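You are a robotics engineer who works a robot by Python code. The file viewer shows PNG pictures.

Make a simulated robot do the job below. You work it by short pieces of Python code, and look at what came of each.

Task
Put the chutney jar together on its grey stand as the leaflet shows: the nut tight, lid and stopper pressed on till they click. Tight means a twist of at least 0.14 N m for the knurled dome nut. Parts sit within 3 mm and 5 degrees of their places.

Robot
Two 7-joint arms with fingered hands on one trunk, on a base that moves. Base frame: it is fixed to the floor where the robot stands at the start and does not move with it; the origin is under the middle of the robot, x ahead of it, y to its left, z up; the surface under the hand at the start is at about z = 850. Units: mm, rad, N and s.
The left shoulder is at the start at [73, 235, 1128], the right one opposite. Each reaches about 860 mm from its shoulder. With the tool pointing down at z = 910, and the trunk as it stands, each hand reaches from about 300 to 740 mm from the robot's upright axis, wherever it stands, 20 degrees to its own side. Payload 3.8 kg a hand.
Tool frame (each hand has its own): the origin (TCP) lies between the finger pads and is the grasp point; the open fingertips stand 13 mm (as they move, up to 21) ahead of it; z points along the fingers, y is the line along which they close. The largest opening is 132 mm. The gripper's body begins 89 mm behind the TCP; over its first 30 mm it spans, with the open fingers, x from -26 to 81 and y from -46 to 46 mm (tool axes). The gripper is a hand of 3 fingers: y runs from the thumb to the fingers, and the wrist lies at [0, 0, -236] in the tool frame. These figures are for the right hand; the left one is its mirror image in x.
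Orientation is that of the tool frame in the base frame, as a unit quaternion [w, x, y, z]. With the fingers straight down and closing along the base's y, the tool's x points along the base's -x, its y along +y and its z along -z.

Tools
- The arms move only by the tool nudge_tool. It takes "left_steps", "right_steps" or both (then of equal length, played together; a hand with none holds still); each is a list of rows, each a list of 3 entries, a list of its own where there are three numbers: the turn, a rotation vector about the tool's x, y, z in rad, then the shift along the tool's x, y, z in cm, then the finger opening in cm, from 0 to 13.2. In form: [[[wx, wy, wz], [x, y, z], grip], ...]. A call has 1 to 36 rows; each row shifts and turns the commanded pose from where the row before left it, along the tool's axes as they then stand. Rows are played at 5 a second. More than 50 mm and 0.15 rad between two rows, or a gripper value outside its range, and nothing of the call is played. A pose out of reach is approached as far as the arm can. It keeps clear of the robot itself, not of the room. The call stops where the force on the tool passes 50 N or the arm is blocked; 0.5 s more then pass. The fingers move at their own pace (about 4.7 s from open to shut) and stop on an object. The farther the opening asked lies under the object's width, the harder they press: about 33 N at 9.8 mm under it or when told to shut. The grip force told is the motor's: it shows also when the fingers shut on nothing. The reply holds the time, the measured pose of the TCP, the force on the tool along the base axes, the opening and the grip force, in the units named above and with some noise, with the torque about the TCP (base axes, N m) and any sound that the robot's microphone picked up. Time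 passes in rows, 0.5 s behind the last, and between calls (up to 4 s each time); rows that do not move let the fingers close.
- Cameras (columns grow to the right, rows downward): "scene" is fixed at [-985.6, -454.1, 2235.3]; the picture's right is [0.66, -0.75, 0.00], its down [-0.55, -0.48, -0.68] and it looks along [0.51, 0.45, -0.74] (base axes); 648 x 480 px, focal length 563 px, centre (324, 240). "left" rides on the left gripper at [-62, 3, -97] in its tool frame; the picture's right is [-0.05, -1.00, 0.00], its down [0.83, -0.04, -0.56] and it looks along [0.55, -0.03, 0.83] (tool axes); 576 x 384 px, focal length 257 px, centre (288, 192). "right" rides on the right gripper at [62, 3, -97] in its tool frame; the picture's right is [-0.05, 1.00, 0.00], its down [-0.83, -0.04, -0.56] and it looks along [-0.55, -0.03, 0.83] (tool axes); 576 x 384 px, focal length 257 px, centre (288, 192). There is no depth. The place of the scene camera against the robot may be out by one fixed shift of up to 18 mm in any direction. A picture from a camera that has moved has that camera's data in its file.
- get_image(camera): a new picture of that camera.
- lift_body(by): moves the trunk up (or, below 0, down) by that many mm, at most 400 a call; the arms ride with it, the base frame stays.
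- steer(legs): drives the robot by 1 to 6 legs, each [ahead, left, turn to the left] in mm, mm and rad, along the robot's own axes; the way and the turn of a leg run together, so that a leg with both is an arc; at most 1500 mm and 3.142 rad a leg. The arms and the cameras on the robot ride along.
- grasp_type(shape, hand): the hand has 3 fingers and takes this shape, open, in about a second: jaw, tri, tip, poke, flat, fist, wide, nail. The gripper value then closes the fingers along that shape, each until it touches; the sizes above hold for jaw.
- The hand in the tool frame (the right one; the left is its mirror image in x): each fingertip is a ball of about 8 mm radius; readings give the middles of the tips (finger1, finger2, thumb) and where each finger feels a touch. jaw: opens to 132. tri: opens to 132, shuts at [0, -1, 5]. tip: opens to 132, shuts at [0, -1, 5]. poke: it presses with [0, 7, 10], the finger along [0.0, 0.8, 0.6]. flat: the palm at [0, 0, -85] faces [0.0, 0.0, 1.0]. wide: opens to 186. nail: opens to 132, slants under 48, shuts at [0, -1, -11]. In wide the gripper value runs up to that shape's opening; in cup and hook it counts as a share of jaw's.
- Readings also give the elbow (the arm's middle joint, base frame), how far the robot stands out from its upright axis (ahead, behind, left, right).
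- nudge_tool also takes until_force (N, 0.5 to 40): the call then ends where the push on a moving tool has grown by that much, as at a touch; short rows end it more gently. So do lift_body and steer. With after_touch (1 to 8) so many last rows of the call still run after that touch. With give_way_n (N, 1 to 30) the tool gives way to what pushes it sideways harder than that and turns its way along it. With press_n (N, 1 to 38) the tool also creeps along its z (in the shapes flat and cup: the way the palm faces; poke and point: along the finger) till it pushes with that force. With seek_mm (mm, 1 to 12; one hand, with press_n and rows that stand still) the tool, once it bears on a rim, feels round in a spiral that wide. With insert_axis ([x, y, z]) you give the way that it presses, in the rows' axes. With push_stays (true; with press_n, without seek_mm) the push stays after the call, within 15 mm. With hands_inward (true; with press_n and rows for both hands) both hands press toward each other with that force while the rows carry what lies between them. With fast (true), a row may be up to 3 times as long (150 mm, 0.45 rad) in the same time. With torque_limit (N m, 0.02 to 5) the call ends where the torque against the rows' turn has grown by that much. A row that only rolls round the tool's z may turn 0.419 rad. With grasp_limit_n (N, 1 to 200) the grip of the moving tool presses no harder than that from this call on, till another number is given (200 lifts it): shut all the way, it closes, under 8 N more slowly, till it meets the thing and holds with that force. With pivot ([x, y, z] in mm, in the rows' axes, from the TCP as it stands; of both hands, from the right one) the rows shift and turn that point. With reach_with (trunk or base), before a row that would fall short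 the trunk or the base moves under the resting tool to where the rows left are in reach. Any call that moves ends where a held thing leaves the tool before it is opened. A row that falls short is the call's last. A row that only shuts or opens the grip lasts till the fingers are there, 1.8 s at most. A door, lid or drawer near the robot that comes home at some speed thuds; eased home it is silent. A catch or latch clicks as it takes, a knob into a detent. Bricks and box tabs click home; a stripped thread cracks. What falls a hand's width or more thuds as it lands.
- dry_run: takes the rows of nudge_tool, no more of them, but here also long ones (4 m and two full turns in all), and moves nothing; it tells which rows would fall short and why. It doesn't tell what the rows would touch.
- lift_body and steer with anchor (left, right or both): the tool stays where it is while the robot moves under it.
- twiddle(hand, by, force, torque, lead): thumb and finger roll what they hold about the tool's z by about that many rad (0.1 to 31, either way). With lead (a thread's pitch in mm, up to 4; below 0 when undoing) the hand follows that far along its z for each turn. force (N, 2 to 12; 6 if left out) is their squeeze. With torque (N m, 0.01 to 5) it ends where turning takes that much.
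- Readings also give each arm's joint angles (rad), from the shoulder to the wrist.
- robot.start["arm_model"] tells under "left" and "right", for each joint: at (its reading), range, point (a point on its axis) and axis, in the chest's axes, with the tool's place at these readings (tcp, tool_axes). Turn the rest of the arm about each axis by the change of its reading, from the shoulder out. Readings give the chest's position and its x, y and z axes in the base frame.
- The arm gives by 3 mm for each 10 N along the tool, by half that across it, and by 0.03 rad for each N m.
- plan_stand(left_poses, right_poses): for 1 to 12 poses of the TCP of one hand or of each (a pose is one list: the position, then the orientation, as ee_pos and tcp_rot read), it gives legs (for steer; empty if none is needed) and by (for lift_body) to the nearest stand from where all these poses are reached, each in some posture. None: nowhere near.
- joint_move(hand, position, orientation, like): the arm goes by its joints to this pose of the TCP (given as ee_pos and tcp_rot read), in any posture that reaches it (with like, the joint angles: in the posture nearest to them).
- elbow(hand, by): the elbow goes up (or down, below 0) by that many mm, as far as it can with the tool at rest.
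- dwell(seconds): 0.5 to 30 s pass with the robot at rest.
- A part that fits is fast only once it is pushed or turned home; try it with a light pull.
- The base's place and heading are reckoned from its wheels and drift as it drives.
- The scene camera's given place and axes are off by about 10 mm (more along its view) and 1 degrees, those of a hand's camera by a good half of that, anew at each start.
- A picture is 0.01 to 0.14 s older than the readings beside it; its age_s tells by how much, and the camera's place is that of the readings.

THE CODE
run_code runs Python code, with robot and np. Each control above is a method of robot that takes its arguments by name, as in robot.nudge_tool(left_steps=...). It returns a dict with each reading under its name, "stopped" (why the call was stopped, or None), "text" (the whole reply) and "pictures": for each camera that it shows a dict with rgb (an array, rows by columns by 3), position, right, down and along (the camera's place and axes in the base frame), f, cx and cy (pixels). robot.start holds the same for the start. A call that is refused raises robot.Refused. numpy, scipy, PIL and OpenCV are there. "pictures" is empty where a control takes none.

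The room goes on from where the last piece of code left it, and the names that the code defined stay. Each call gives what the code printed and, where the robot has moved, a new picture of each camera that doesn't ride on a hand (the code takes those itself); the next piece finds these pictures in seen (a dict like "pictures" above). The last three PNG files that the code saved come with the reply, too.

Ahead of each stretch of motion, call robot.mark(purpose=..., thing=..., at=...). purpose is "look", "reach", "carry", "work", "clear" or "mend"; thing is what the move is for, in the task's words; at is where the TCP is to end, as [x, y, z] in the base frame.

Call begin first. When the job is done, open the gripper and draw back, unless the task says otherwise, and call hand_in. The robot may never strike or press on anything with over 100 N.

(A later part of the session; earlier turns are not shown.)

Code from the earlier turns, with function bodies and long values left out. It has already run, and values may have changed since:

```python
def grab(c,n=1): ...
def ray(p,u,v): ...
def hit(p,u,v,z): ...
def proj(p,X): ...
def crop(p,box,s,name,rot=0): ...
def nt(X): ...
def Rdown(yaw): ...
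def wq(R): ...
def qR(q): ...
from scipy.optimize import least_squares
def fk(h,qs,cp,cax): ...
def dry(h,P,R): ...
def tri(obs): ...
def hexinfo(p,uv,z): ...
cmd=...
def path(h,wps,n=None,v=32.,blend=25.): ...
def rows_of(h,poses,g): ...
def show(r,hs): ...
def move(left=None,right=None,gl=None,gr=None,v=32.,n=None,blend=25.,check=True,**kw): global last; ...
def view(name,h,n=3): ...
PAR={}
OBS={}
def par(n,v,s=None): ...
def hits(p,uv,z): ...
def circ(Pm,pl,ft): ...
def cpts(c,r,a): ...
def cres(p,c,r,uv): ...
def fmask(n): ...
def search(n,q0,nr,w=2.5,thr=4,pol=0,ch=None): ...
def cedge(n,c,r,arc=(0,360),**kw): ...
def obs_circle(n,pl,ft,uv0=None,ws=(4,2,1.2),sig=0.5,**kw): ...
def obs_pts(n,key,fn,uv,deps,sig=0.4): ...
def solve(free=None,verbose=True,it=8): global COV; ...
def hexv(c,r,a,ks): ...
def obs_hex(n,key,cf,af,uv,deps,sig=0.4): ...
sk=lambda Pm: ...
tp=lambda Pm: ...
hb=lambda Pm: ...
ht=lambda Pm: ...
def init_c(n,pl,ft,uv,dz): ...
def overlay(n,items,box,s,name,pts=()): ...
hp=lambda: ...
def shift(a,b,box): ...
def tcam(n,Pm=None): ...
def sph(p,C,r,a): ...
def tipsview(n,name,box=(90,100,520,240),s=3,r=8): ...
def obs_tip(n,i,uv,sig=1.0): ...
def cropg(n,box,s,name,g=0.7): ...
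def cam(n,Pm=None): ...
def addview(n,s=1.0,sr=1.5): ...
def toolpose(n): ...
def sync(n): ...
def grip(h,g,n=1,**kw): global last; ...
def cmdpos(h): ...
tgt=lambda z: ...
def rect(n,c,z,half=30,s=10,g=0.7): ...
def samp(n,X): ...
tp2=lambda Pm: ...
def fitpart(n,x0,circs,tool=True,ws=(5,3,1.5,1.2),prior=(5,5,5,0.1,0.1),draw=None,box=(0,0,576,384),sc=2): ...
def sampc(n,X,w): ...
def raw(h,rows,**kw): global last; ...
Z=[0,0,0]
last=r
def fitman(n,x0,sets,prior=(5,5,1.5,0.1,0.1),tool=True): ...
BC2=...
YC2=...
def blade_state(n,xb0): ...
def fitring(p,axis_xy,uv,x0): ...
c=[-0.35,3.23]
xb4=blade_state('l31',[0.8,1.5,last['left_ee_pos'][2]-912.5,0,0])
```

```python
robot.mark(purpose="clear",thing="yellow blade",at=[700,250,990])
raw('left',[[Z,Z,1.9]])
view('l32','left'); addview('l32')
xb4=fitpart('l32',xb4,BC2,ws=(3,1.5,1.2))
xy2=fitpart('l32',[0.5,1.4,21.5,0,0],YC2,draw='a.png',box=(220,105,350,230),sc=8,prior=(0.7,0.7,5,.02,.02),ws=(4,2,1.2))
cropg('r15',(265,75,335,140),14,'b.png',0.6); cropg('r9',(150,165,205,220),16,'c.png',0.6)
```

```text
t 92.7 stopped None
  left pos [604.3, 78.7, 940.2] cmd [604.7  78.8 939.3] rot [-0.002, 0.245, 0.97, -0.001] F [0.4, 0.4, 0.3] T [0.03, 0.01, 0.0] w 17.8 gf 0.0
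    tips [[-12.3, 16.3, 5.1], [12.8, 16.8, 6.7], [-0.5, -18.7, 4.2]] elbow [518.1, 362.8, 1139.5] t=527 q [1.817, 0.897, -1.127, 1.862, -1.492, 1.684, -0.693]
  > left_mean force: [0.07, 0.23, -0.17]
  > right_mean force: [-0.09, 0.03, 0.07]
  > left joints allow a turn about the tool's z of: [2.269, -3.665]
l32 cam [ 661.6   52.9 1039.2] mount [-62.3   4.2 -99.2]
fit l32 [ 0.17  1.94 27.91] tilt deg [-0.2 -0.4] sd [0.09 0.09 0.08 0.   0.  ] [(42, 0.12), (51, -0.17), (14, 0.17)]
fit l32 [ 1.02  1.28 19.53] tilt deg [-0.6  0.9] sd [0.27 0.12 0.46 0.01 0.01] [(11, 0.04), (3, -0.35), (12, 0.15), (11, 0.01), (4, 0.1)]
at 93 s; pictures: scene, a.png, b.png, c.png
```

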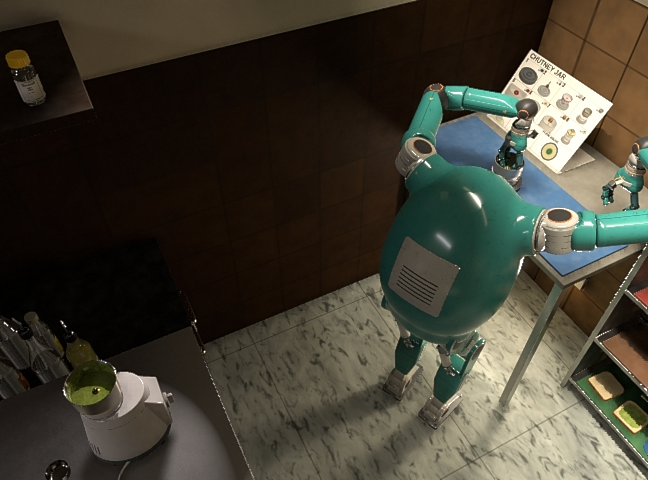

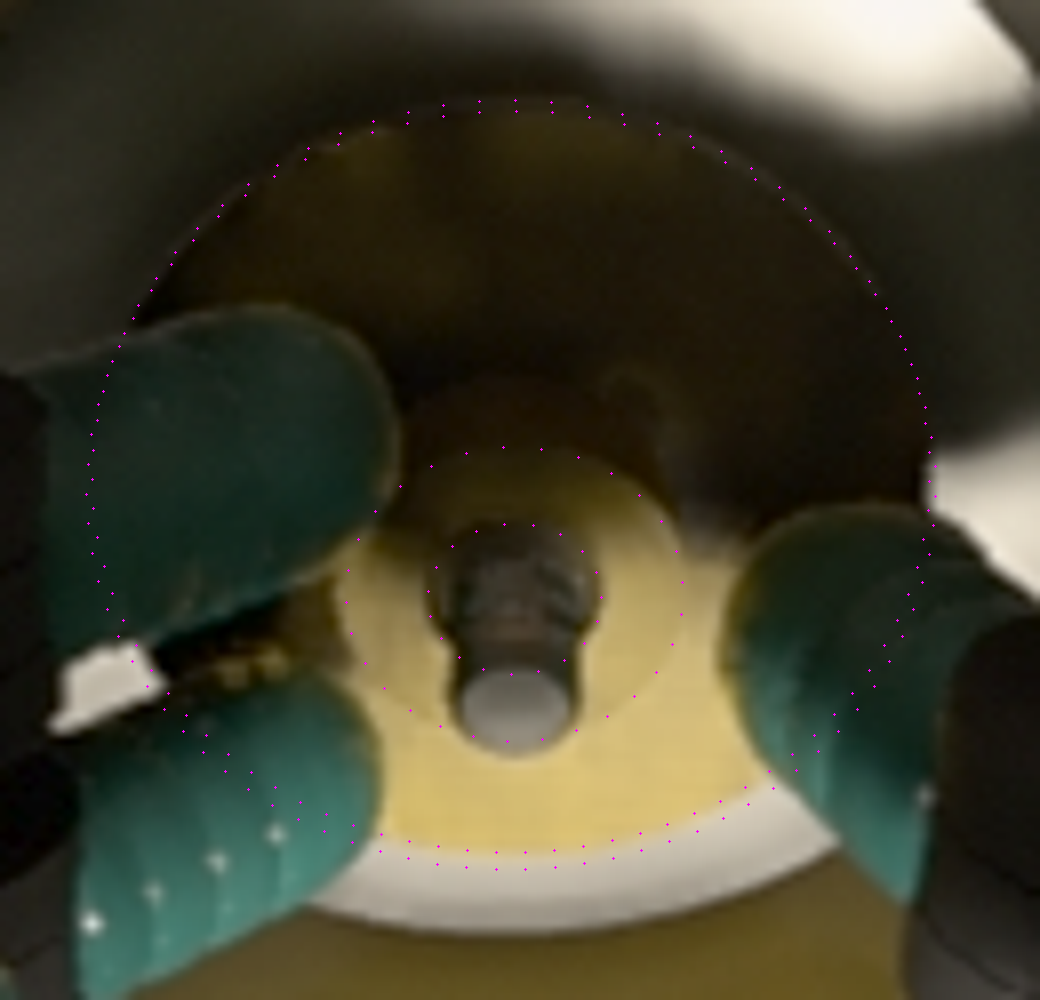

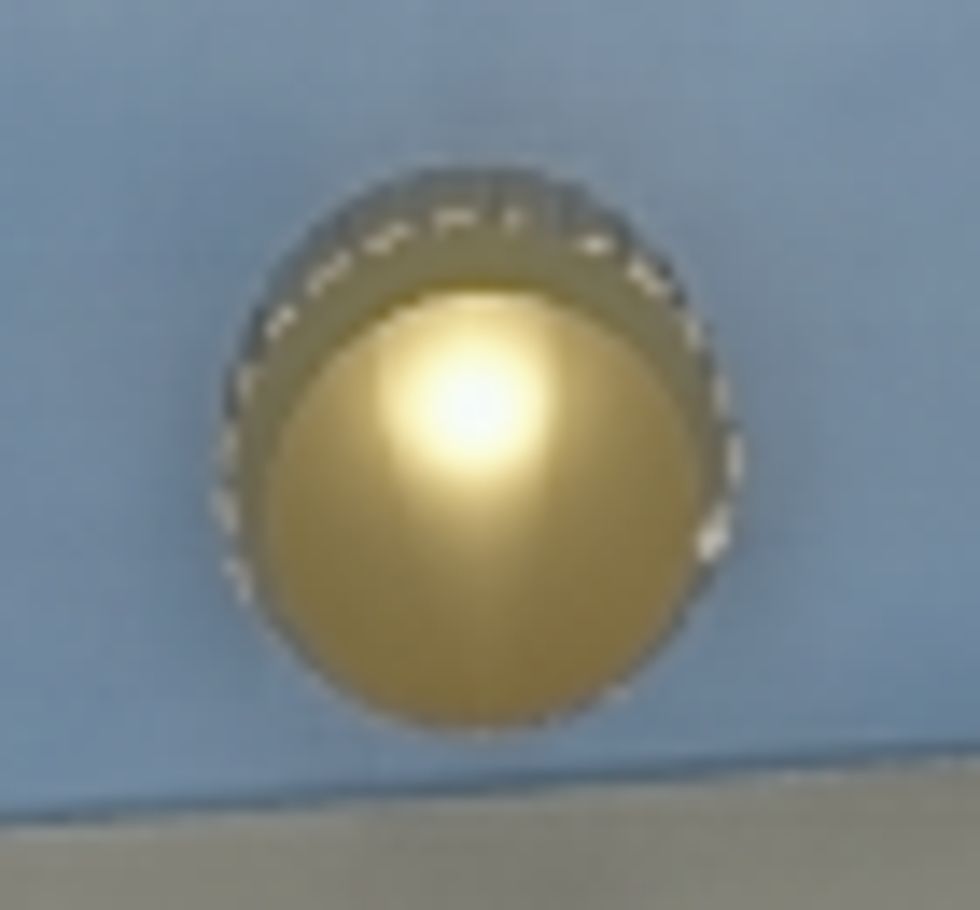

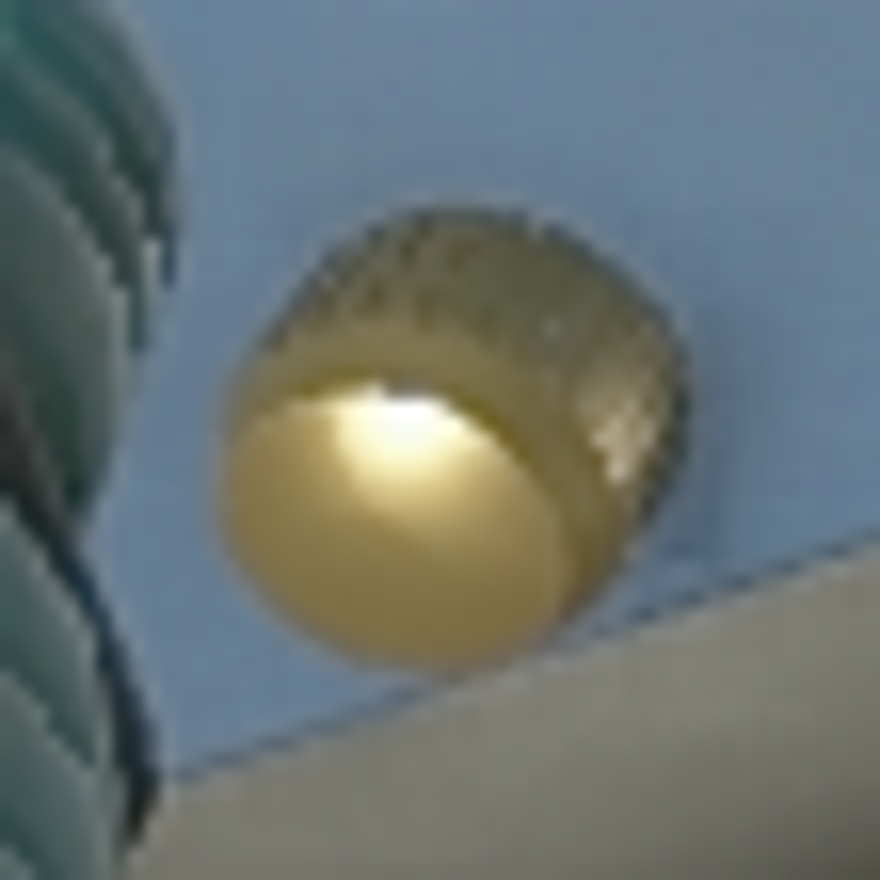

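```python
par('nut',[619,-290]); par('nb',[0,13],[0.01,5]); par('nk',[16,13]); par('ntop',[22,11.5])
def obs_man(n,pl,ft,uv,sig=0.5):
    e=np.array(uv,float); OBS[(n,pl,ft)]=dict(view=n,uv=e,f=lambda Pm,p:cres(p,*circ(Pm,pl,ft),e)/sig,deps=[pl,ft,'mat'])
o=[265,75]
obs_man('r15','nut','nb',np.array([(480,166),(380,188),(580,188),(310,240),(650,240)])/14+o)
obs_man('r15','nut','nk',np.array([(218,500),(742,460),(465,213),(325,268),(650,272)])/14+o)
obs_man('r15','nut','ntop',np.array([(475,288),(262,510),(700,495),(480,736),(350,335),(620,335),(340,690),(630,680)])/14+o)
o=[150,165]
obs_man('r9','nut','nb',np.array([(450,203),(560,225),(650,295),(693,390)])/16+o)
obs_man('r9','nut','nk',np.array([(380,318),(500,355),(590,450),(622,530)])/16+o)
obs_man('r9','nut','ntop',np.array([(380,388),(220,480),(578,570),(440,675),(290,620),(500,440)])/16+o)
solve(verbose=['nut','nb','nk','ntop','v_r15','mat'],it=12)
print(toolpose('r15')[0],cmdpos('right'))
```

```text
mat [864.96] +- [0.8]
v_r15 [ 0.38  0.44 -0.17  0.11 -0.05  0.08] +- [0.7 0.7 0.9 1.5 1.5 1.5]
nut [ 619.19 -289.68] +- [0.7 0.8]
nb [-0.   13.05] +- [0.  0.3]
nk [15.56 13.7 ] +- [0.9 0.2]
ntop [19.21 11.23] +- [0.8 0.1]
bad {('L1', 'sock'): 1.1, ('R1', 'tip'): 1.8, ('l2', 'hb'): 1.4, ('l2', 'ht'): 1.2, ('r3', 'tip'): 1.0}
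[ 620.60232453 -291.09490358  969.13745934] [ 620.76614883 -291.61743791  968.06666667]
at 93 s; pictures: scene
```

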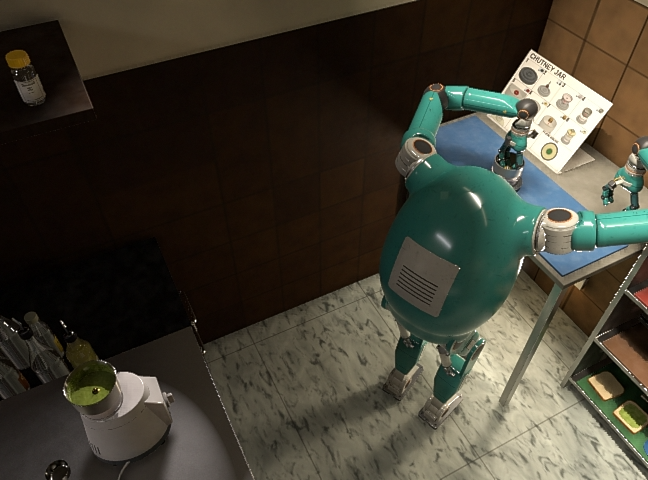

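```python
robot.mark(purpose="reach",thing="knurled dome nut",at=[618.7,-291,880.5])
cmd['right']['p']=np.array([620.7,-291.4,968.5]); cmd['left']['p']=cmdpos('left')
move(left=[([605,80,1000],None),([690,260,1000],None)],right=[([618.7,-291,920],None),([618.7,-291,881],None)],gl=1.9,gr=3.6,v=32,blend=15)
view('r16','right'); addview('r16'); view('l33','left'); addview('l33')
NC=[(0,13.1,dict(thr=2,arcs=[(-60,60)])),(15.6,13.7,dict(thr=3,arcs=[(75,115),(245,285)])),(19.2,11.25,dict(thr=3))]
xn=fitpart('r16',[0,1.4,16,0,0],NC,draw='a.png',box=(220,100,400,240),sc=6,prior=(5,5,1,.01,.01))
```

```text
t 95.3 stopped None
  left pos [689.0, 257.6, 998.7] cmd [ 690.  260. 1000.] rot [-0.002, 0.245, 0.97, -0.001] F [-0.2, 0.1, 0.1] T [-0.03, 0.01, -0.03] w 18.0 gf 0.1
    tips [[-12.3, 16.3, 5.1], [12.8, 16.8, 6.7], [-0.5, -18.7, 4.2]] elbow [471.8, 443.2, 1164.5] t=585 q [1.782, 1.196, -1.028, 1.553, -1.461, 1.801, -1.276]
  right pos [618.3, -291.0, 879.7] cmd [ 618.7 -291.   881. ] rot [0.002, 0.197, 0.98, -0.001] F [0.1, 0.1, -0.4] T [-0.02, 0.0, 0.0] w 35.5 gf 0.1
    tips [[12.3, 25.9, 6.6], [-11.9, 25.9, 5.3], [-0.1, -26.8, 4.2]] elbow [406.3, -493.7, 1170.7] t=-310 q [1.742, 1.447, -1.405, 1.936, 1.667, -1.372, -0.3]
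  > left joints allow a turn about the tool's z of: [1.745, -4.189]
  > right joints allow a turn about the tool's z of: [3.316, -2.618]
r16 cam [ 562.2 -264.2  978.4] mount [ 61.7   2.9 -99. ]
l33 cam [ 748.1  230.4 1097.3] mount [-64.6   3.8 -98.8]
fit r16 [-0.12  0.8  17.47] tilt deg [0.1 1.3] sd [0.17 0.11 0.3  0.01 0.01] [(14, 0.14), (3, -0.35), (34, -0.05)]
at 95 s; pictures: scene, a.png
```

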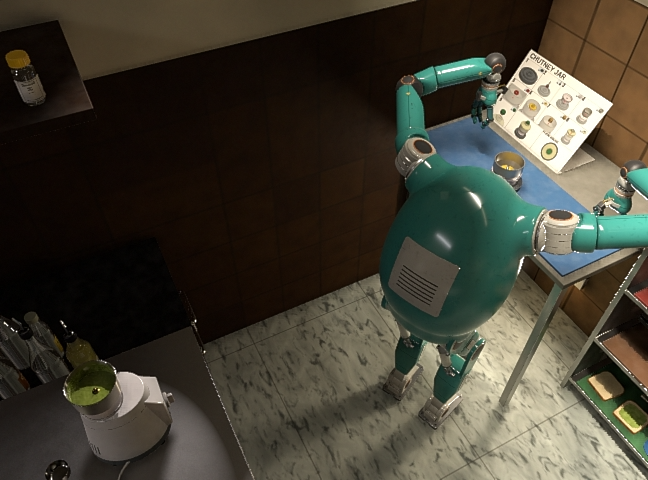

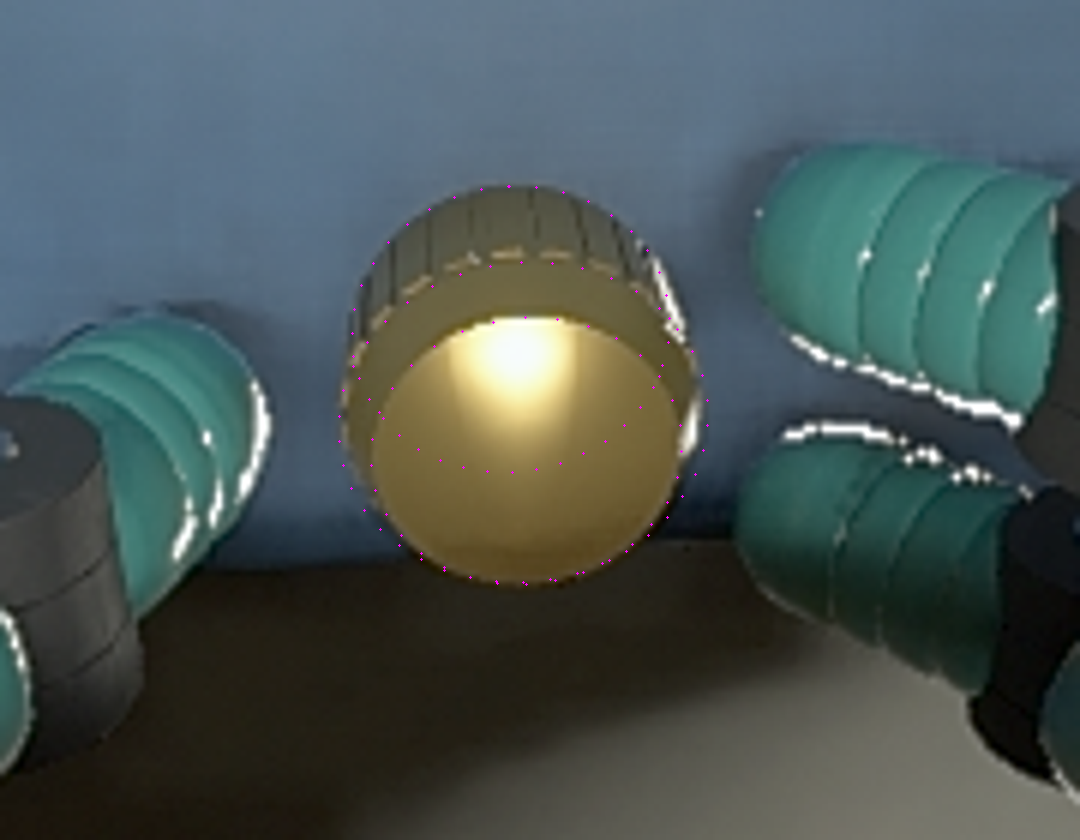

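```python
raw('right',[[Z,[-0.03,-0.04,0.13],3.0],[Z,Z,0],[Z,Z,0]],grasp_limit_n=12)
robot.mark(purpose="carry",thing="knurled dome nut",at=[604,80,958])
raw('right',[[Z,[0,0,-0.2],0],[Z,[0,0,-0.4],0],[Z,[0,0,-0.6],0]])
view('r17','right'); addview('r17')
xn=fitpart('r17',[0,1.4,15.5,0,0],NC,draw='a.png',box=(220,100,400,240),sc=6,prior=(5,5,1,.05,.05))
```

```text
t 96.9 stopped None
  right pos [619.2, -290.7, 879.2] cmd [ 619.3 -291.6  879.4] rot [0.002, 0.197, 0.98, -0.001] F [-0.5, 0.2, 0.8] T [0.0, -0.03, 0.0] w 20.0 gf 12.1
    tips [[12.1, 16.2, 5.1], [-11.7, 15.1, 4.7], [-0.3, -17.6, 3.3]] elbow [406.4, -497.5, 1170.7] t=-314 q [1.738, 1.447, -1.405, 1.936, 1.665, -1.37, -0.3]
  > left_mean force: [-0.19, 0.08, -0.1]
  > right_mean force: [-0.16, -0.37, -0.38]
  > right_touch: [[9.1, 11.3, 5.4], [-6.9, 12.0, 3.9], [-1.0, -12.5, 3.0]]
  > right joints allow a turn about the tool's z of: [3.316, -2.618]
t 97.9 stopped None
  right pos [619.1, -291.4, 891.9] cmd [ 618.9 -291.2  891.4] rot [0.004, 0.196, 0.981, -0.001] F [0.8, 0.2, -0.1] T [0.01, -0.04, 0.01] w 19.7 gf 12.4
    tips [[12.1, 16.2, 5.1], [-11.7, 15.1, 4.7], [-0.3, -17.6, 3.3]] elbow [403.6, -496.0, 1177.8] t=-313 q [1.756, 1.456, -1.389, 1.937, 1.684, -1.396, -0.304]
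  > right_touch: [[9.0, 11.1, 4.8], [-6.7, 11.2, 3.9], [-1.3, -11.8, 3.1]]
  > right joints allow a turn about the tool's z of: [3.316, -2.618]
r17 cam [ 562.3 -264.4  989. ] mount [ 62.    3.1 -97.6]
fit r17 [-0.03  0.51 15.58] tilt deg [0.8 1.2] sd [0.2  0.18 0.35 0.01 0.01] [(11, -0.04), (2, -0.16), (26, -0.04)]
at 98 s; pictures: scene, a.png
```

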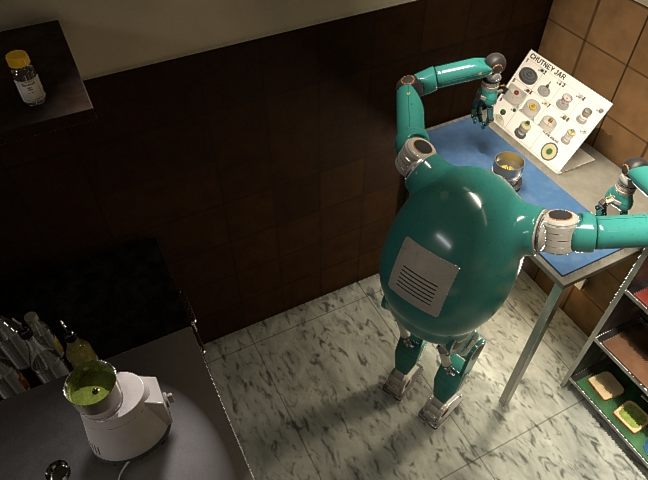

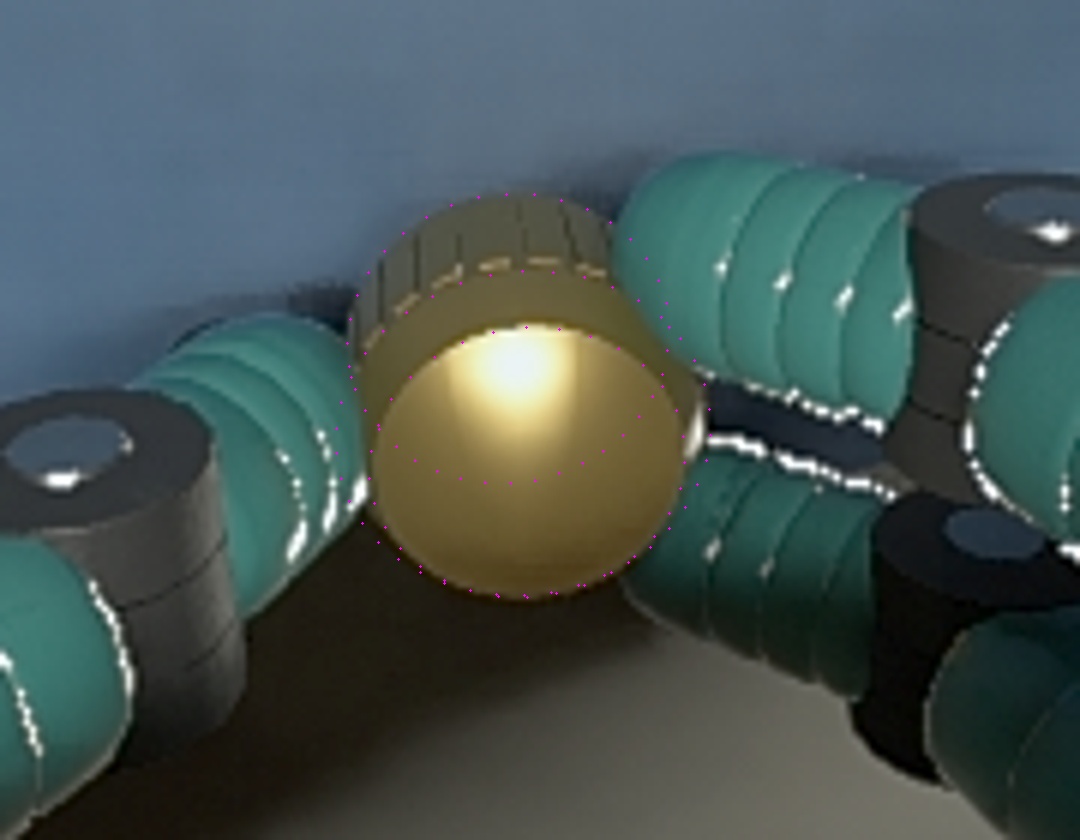

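```python
move(right=[([616,-230,975],Rdown(0.1)),([609,-60,1000],Rdown(1.0)),([604.3,81.2,998],Rdown(1.7)),([604.3,81.2,966],Rdown(1.8))],n=21,blend=20)
view('r18','right'); addview('r18'); print(cmdpos('right'))
BC3=[(52.8,52.7,dict(pol=-1,ch=[1,0,0],thr=5,arcs=[(200,255),(130,165),(-82,65)])),(53.1,49.6,dict(pol=1,thr=3,arcs=[(140,220),(-82,65)])),(0.9,41.7,dict(pol=-1,thr=3,arcs=[(-90,60)]))]
xb5=fitpart('r18',[0,0,53,0,0],BC3,draw='b.png',ws=(7,5,3,1.5,1.2))
xn=fitpart('r18',xn,NC,draw='a.png',box=(220,100,400,240),sc=6,prior=(5,5,1,.05,.05),ws=(2,1.2))
```

```text
t 102.5 stopped None
  right pos [601.9, 82.5, 965.3] cmd [604.3  81.2 966. ] rot [0.0, 0.784, -0.621, 0.004] F [0.1, -0.1, -1.2] T [0.02, 0.0, 0.0] w 19.8 gf 11.7
    tips [[12.1, 16.2, 5.1], [-11.7, 15.1, 4.7], [-0.3, -17.6, 3.3]] elbow [540.5, -209.6, 1183.4] t=2 q [2.084, 0.466, -1.278, 1.47, 1.719, -1.625, -1.913]
  > right_touch: [[9.0, 11.4, 5.2], [-7.2, 11.4, 4.1], [-1.1, -12.1, 2.8]]
  > right joints allow a turn about the tool's z of: [5.411, -1.047]
r18 cam [ 613.4   20.4 1064.2] mount [ 63.7   2.5 -98.5]
[602.43966411  80.73668449 966.36666667]
fit r18 [ 0.52 -2.95 53.52] tilt deg [-0.4 -0.4] sd [0.06 0.06 0.08 0.   0.  ] [(38, 0.06), (47, -0.06), (36, 0.03)]
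fit r18 [-0.05  0.55 16.17] tilt deg [0.9 1.9] sd [0.22 0.2  0.42 0.01 0.01] [(10, 0.06), (3, -0.73), (23, -0.0)]
at 103 s; pictures: scene, b.png, a.png
```

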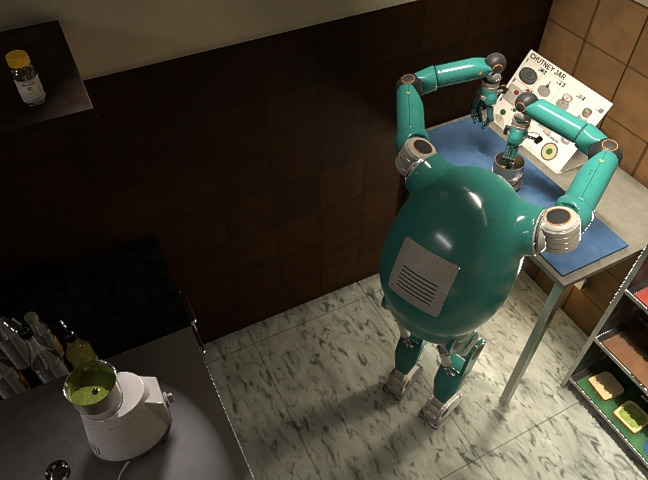

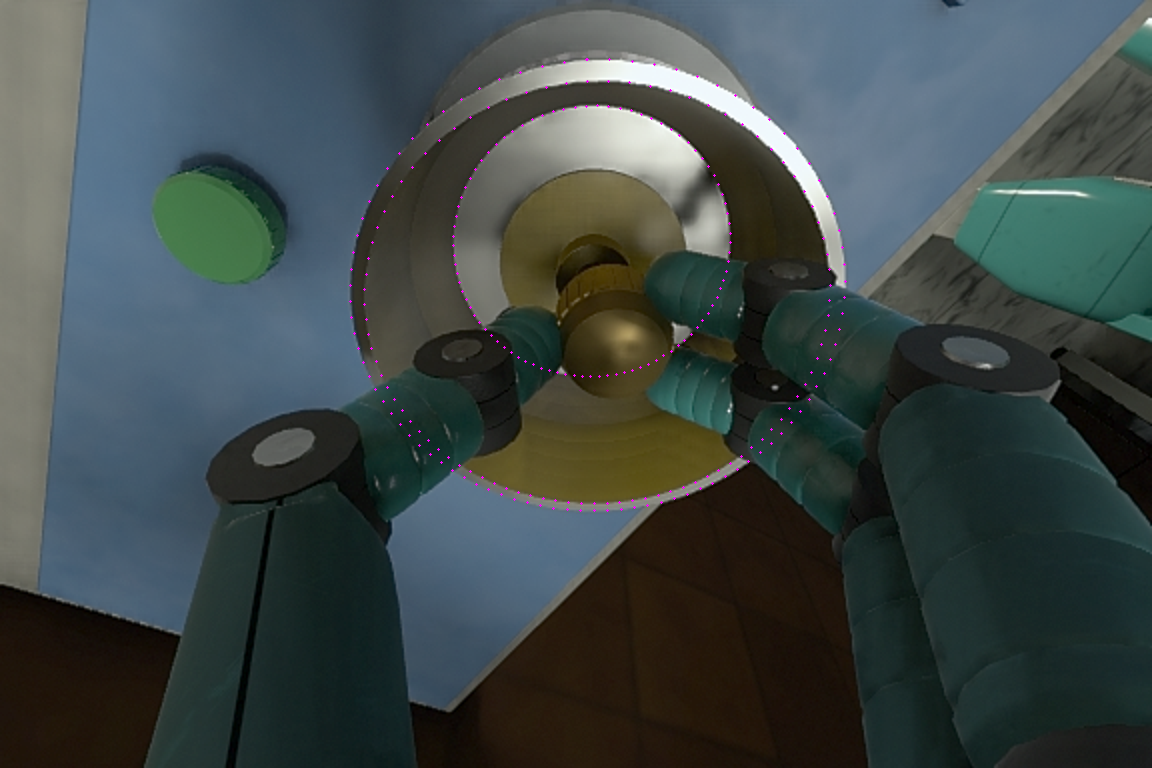

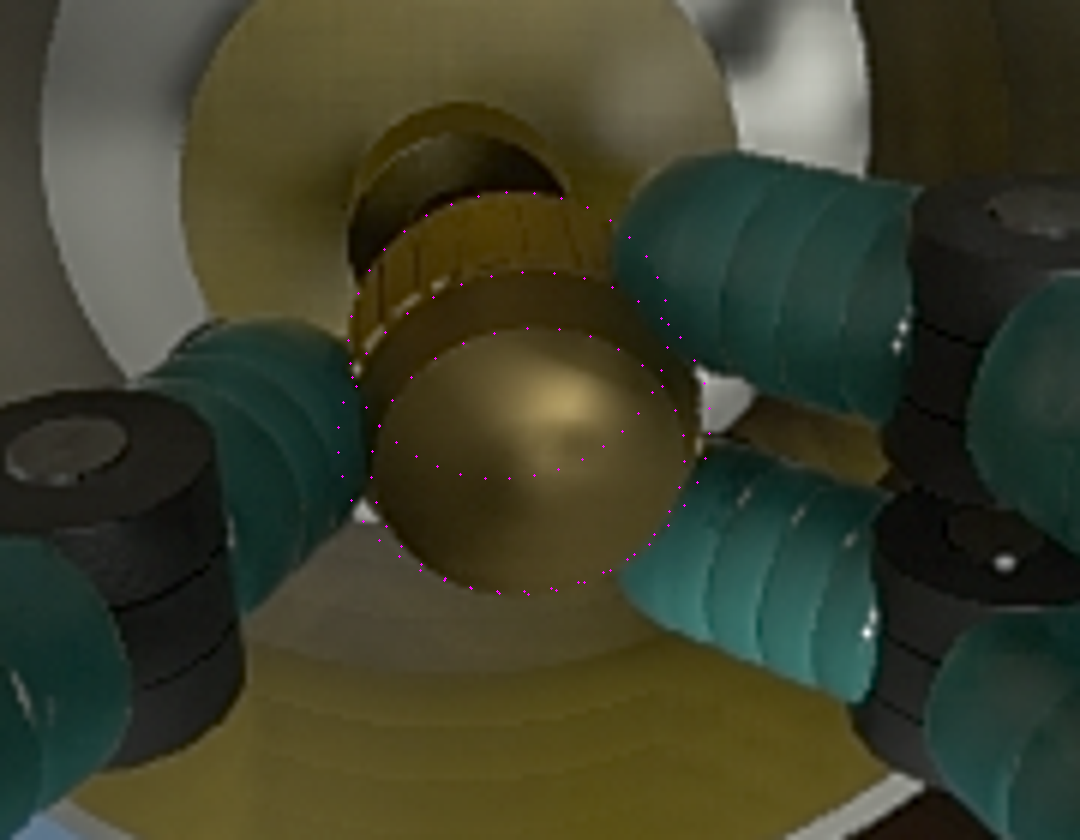

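```python
YR=[(1.1,27.35,dict(pol=1,ch=[-0.5,0,1],thr=2,arcs=[(-95,75)])),(1.1,10.3,dict(pol=1,thr=2,arcs=[(-50,50)]))]
def nutstate(n,xb0,draw=True,new=True):
    global xn,xb5
    if new: view(n,'right'); addview(n)
    xb5=fitpart(n,xb0,BC3,ws=(6,4,2,1.2),draw='b.png' if draw else None)
    fitpart(n,[xb5[0],xb5[1],xb5[2]-8.4,0,0],YR,prior=(3,3,2,.005,.005),ws=(3,2,1.2))
    xn=fitpart(n,xn,NC,draw='a.png' if draw else None,box=(220,100,400,240),sc=6,prior=(5,5,1,.05,.05),ws=(4,2,1.2))
nutstate('r18',xb5,False,False)
raw('right',[[Z,[0.02,-0.18,0.15],0],[Z,[0.02,-0.14,0.2],0]])
nutstate('r19',[0,0.3,50,0,0])
```

```text
fit r18 [ 0.53 -2.95 53.51] tilt deg [-0.4 -0.4] sd [0.06 0.06 0.08 0.   0.  ] [(38, 0.05), (47, -0.07), (36, 0.02)]
fit r18 [ 0.93 -2.7  46.06] tilt deg [-0.1 -0. ] sd [0.13 0.08 0.61 0.01 0.  ] [(38, -0.01), (9, -0.2)]
fit r18 [-0.12  0.51 16.31] tilt deg [1.1 2. ] sd [0.22 0.2  0.41 0.01 0.01] [(10, 0.07), (3, -0.7), (23, 0.0)]
t 103.4 stopped None
  right pos [606.0, 81.3, 962.5] cmd [605.4  81.1 962.4] rot [0.0, 0.783, -0.622, 0.004] F [-0.6, 0.5, -1.4] T [0.02, 0.01, 0.01] w 19.8 gf 12.0
    tips [[12.1, 16.2, 5.1], [-11.7, 15.1, 4.7], [-0.3, -17.6, 3.3]] elbow [537.9, -208.6, 1181.5] t=2 q [2.079, 0.466, -1.279, 1.464, 1.714, -1.621, -1.92]
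  > right_touch: [[9.0, 11.2, 5.5], [-7.2, 11.6, 3.9], [-0.8, -11.4, 2.8]]
  > right joints allow a turn about the tool's z of: [5.411, -1.047]
r19 cam [ 616.6   20.1 1062.2] mount [ 62.6   3.  -99.3]
fit r19 [-0.81 -0.44 50.61] tilt deg [-0.4 -0.4] sd [0.06 0.06 0.08 0.   0.  ] [(37, 0.03), (48, 0.03), (38, 0.04)]
fit r19 [-0.34 -0.12 43.02] tilt deg [-0.1 -0. ] sd [0.13 0.08 0.61 0.01 0.01] [(39, -0.01), (9, -0.31)]
fit r19 [-0.02  0.59 16.  ] tilt deg [1.1 1.8] sd [0.21 0.21 0.39 0.01 0.01] [(10, 0.03), (3, 0.23), (21, -0.02)]
at 103 s; pictures: scene, b.png, a.png
```

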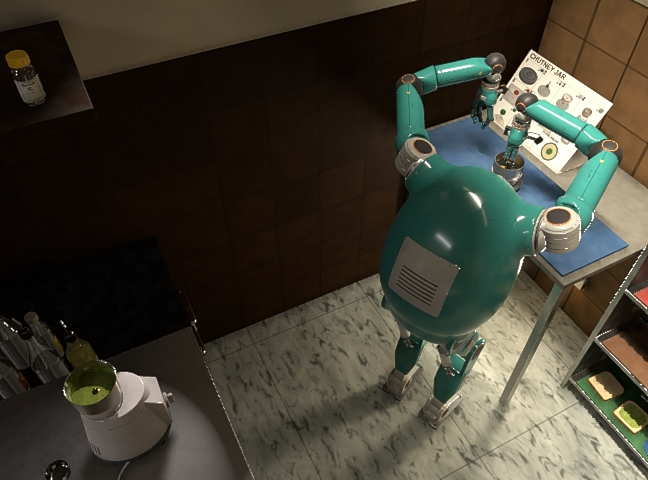

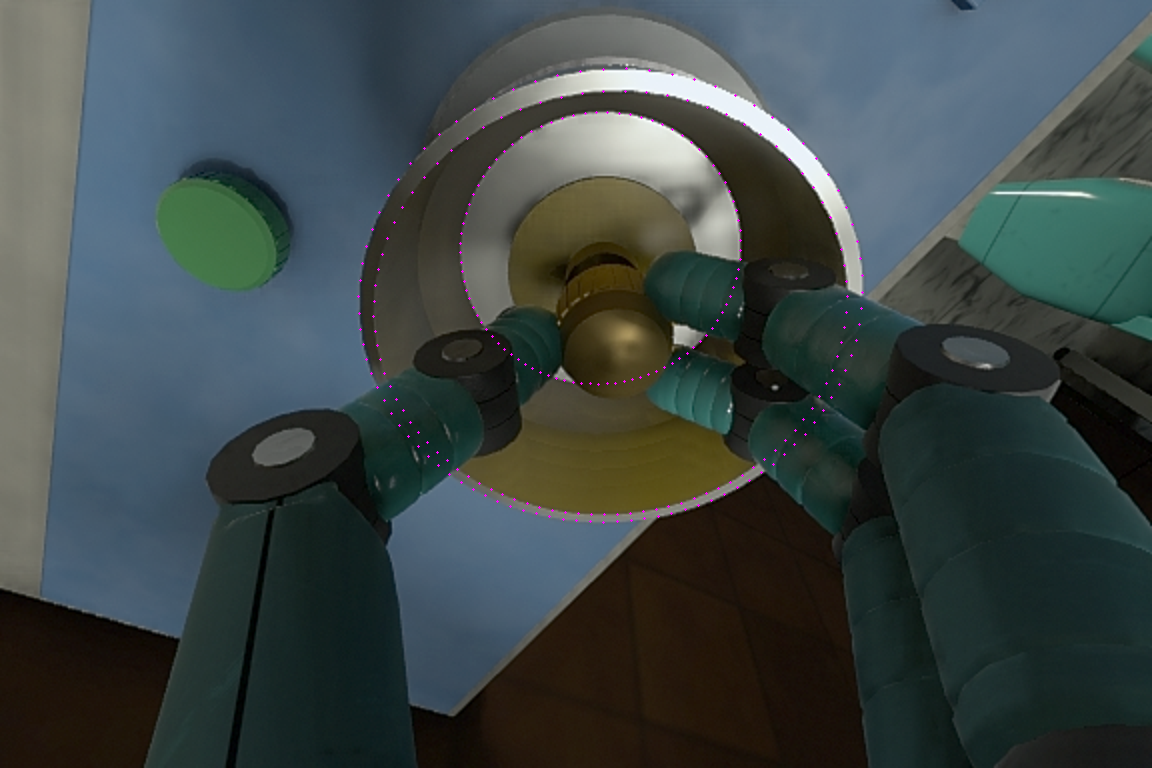

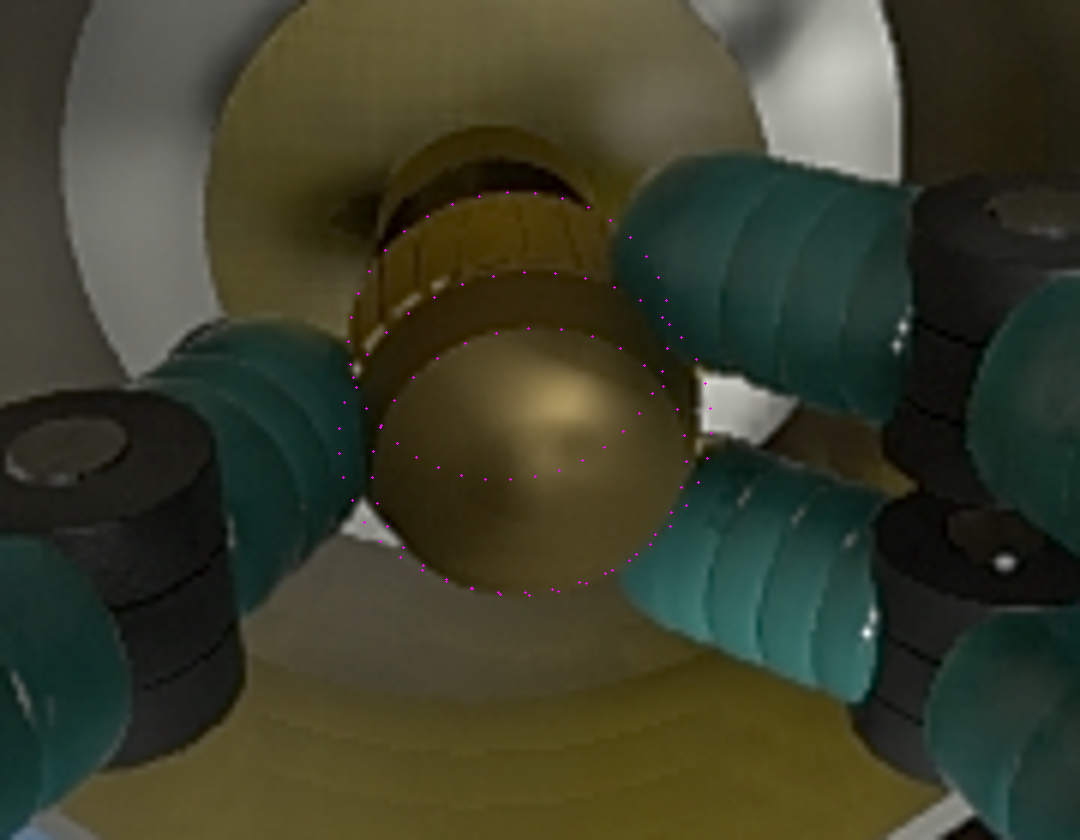

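```python
raw('right',[[Z,[-0.02,-0.06,0.1],0]]+[[Z,[0,0,0.15],0]]*4+[[Z,[0,0,0.2],0]]*4,until_force=2.5)
nutstate('r20',[-0.4,0.3,last['right_ee_pos'][2]-912,0,0])
```

```text
t 105.5 stopped stopped in row 8 (right hand): the force on the tool changed by as much as was asked; the commanded pose now lies on the row's line, as far along as the tool got
  right pos [606.9, 81.3, 953.5] cmd [606.6  81.4 953.2] rot [0.0, 0.783, -0.622, 0.004] F [-0.1, -0.3, 1.6] T [0.0, 0.05, -0.04] w 19.9 gf 12.0
    tips [[12.1, 16.2, 5.1], [-11.7, 15.7, 5.2], [-0.3, -17.6, 3.3]] elbow [541.6, -210.7, 1172.5] t=2 q [2.061, 0.461, -1.286, 1.464, 1.696, -1.611, -1.922]
  > right_touch: [[9.1, 10.8, 4.9], [-6.9, 12.5, 4.7], [-1.0, -11.0, 2.7]]
  > right joints allow a turn about the tool's z of: [5.411, -1.047]
  > stopped in row 8 (right hand): the force on the tool changed by as much as was asked; the commanded pose now lies on the row's line, as far along as the tool got
r20 cam [ 617.5   20.5 1050.7] mount [ 62.2   2.9 -96.8]
fit r20 [-0.77  0.58 40.25] tilt deg [-0.3 -0.4] sd [0.05 0.06 0.07 0.   0.  ] [(36, 0.01), (47, -0.04), (38, 0.04)]
fit r20 [-0.19  0.86 32.69] tilt deg [-0.1 -0. ] sd [0.14 0.08 0.64 0.01 0.01] [(37, 0.07), (5, -0.41)]
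fit r20 [-0.39  0.75 16.36] tilt deg [0.4 1.4] sd [0.19 0.16 0.34 0.01 0.01] [(12, -0.05), (3, 0.18), (25, -0.08)]
at 105 s; pictures: scene, b.png, a.png
```

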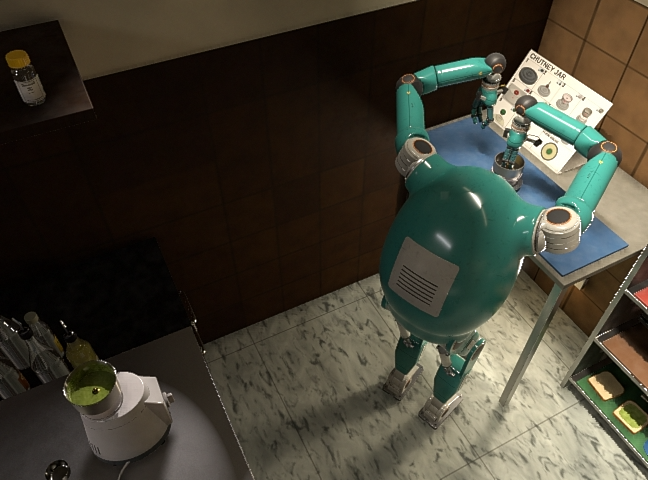

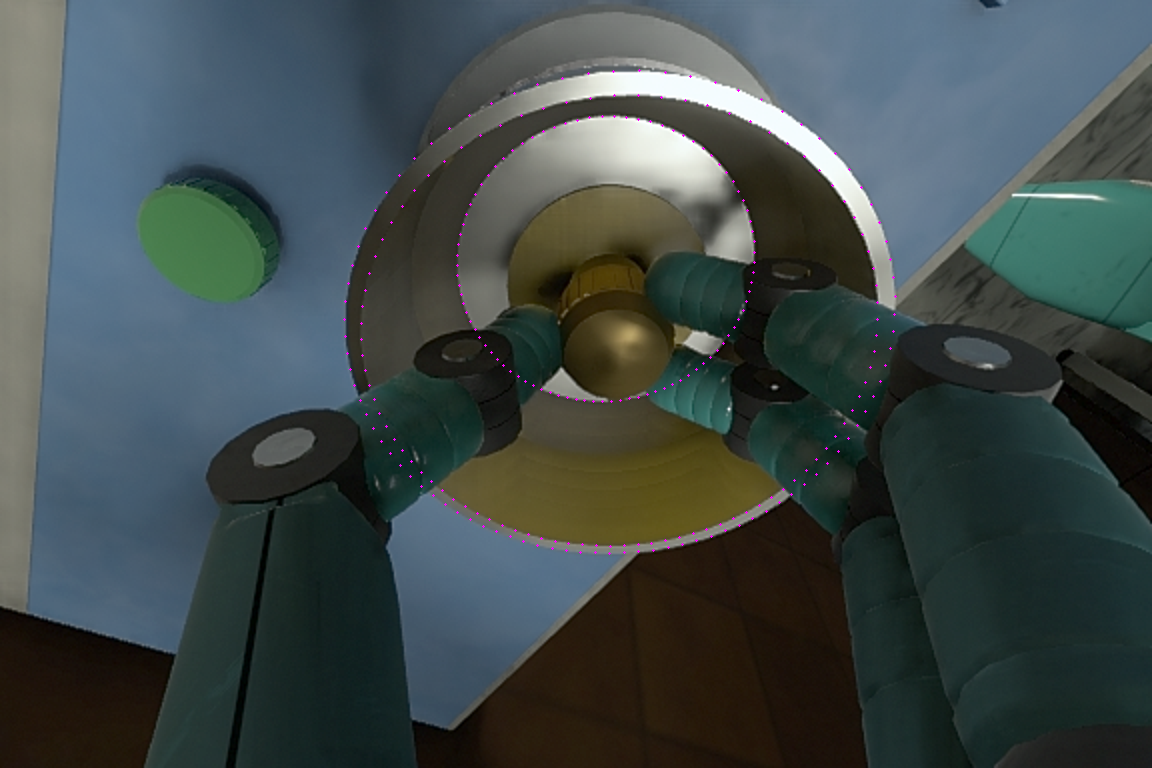

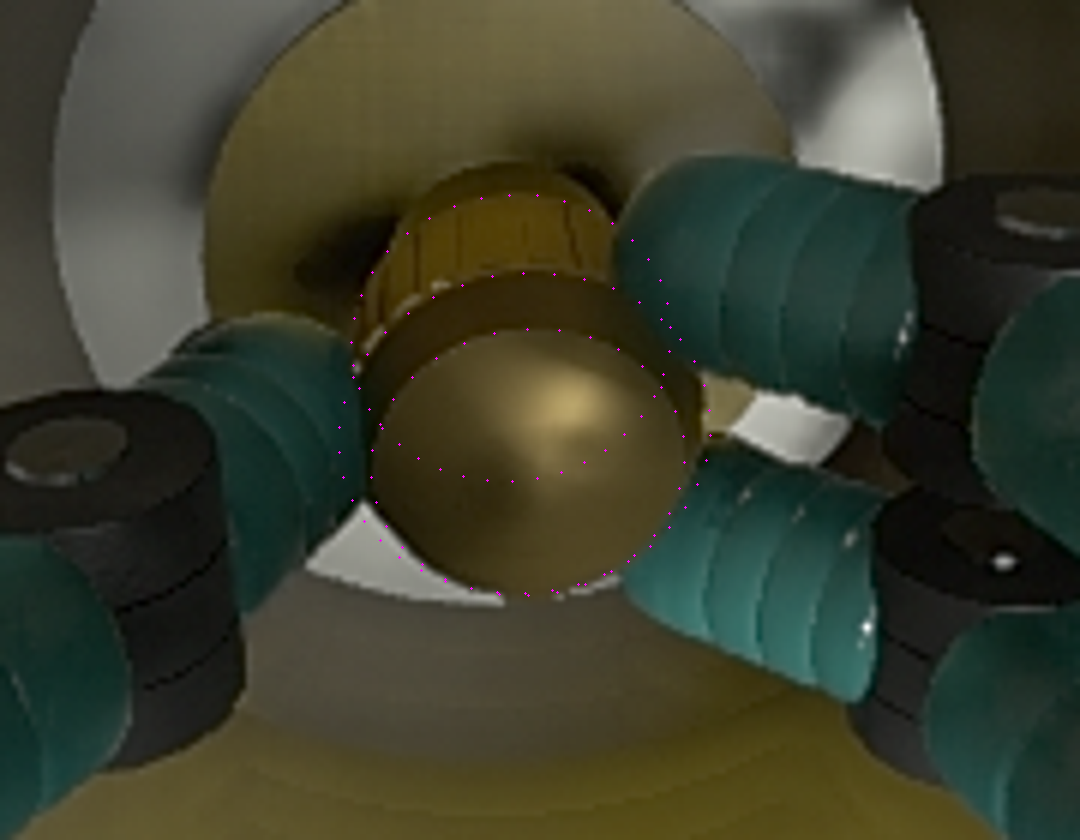

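```python
robot.mark(purpose="work",thing="knurled dome nut",at=[606,81,946])
def roll(h,angs,g,**kw):
    global last
    r=robot.nudge_tool(**{h+'_steps':[[[0,0,float(a)],Z,float(gg)] for a,gg in zip(angs,g if isinstance(g,list) else [g]*len(angs))]},**kw); last=r
    cmd[h]['R']=qR(r[h+'_tcp_rot']); cmd[h]['g']=g[-1] if isinstance(g,list) else g; cmd[h]['p']=cmdpos(h); show(r,[h]); return r
roll('right',[0.2,0.3]+[0.4]*11+[0.2],0,press_n=3,torque_limit=0.18,pivot=[-0.2,0.7,0])
nutstate('r21',[-0.4,0.6,last['right_ee_pos'][2]-912.5,0,0])
```

```text
t 109.2 stopped None
  right pos [606.2, 84.8, 951.7] cmd [606.8  82.1 948.7] rot [-0.001, 0.997, -0.078, 0.004] F [-0.7, -0.7, 6.4] T [0.01, 0.02, 0.02] w 19.9 gf 12.3
    tips [[11.7, 15.5, 4.5], [-12.5, 17.3, 5.8], [-0.4, -17.1, 3.6]] elbow [507.5, -185.5, 1276.5] t=13 q [2.428, 0.464, -1.819, 1.461, 2.143, -1.21, 3.032]
  > right_touch: [[8.0, 10.9, 5.4], [-7.7, 11.9, 5.0], [-0.8, -9.6, 2.5]]
  > right joints allow a turn about the tool's z of: [0.349, -6.109]
r21 cam [ 667.4   69.6 1050.2] mount [ 63.6   5.2 -98. ]
fit r21 [-2.36  1.78 38.7 ] tilt deg [-0.2 -0.3] sd [0.07 0.07 0.08 0.   0.  ] [(34, 0.05), (50, 0.05), (23, 0.04)]
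fit r21 [-2.51  1.78 32.54] tilt deg [-0. -0.] sd [0.19 0.11 1.21 0.   0.01] [(14, -0.06)]
fit r21 [-1.16  1.84 15.1 ] tilt deg [-1.   0.7] sd [0.36 0.24 0.48 0.01 0.01] [(5, -0.05), (1, -0.32), (19, 0.01)]
at 109 s; pictures: scene, b.png, a.png
```

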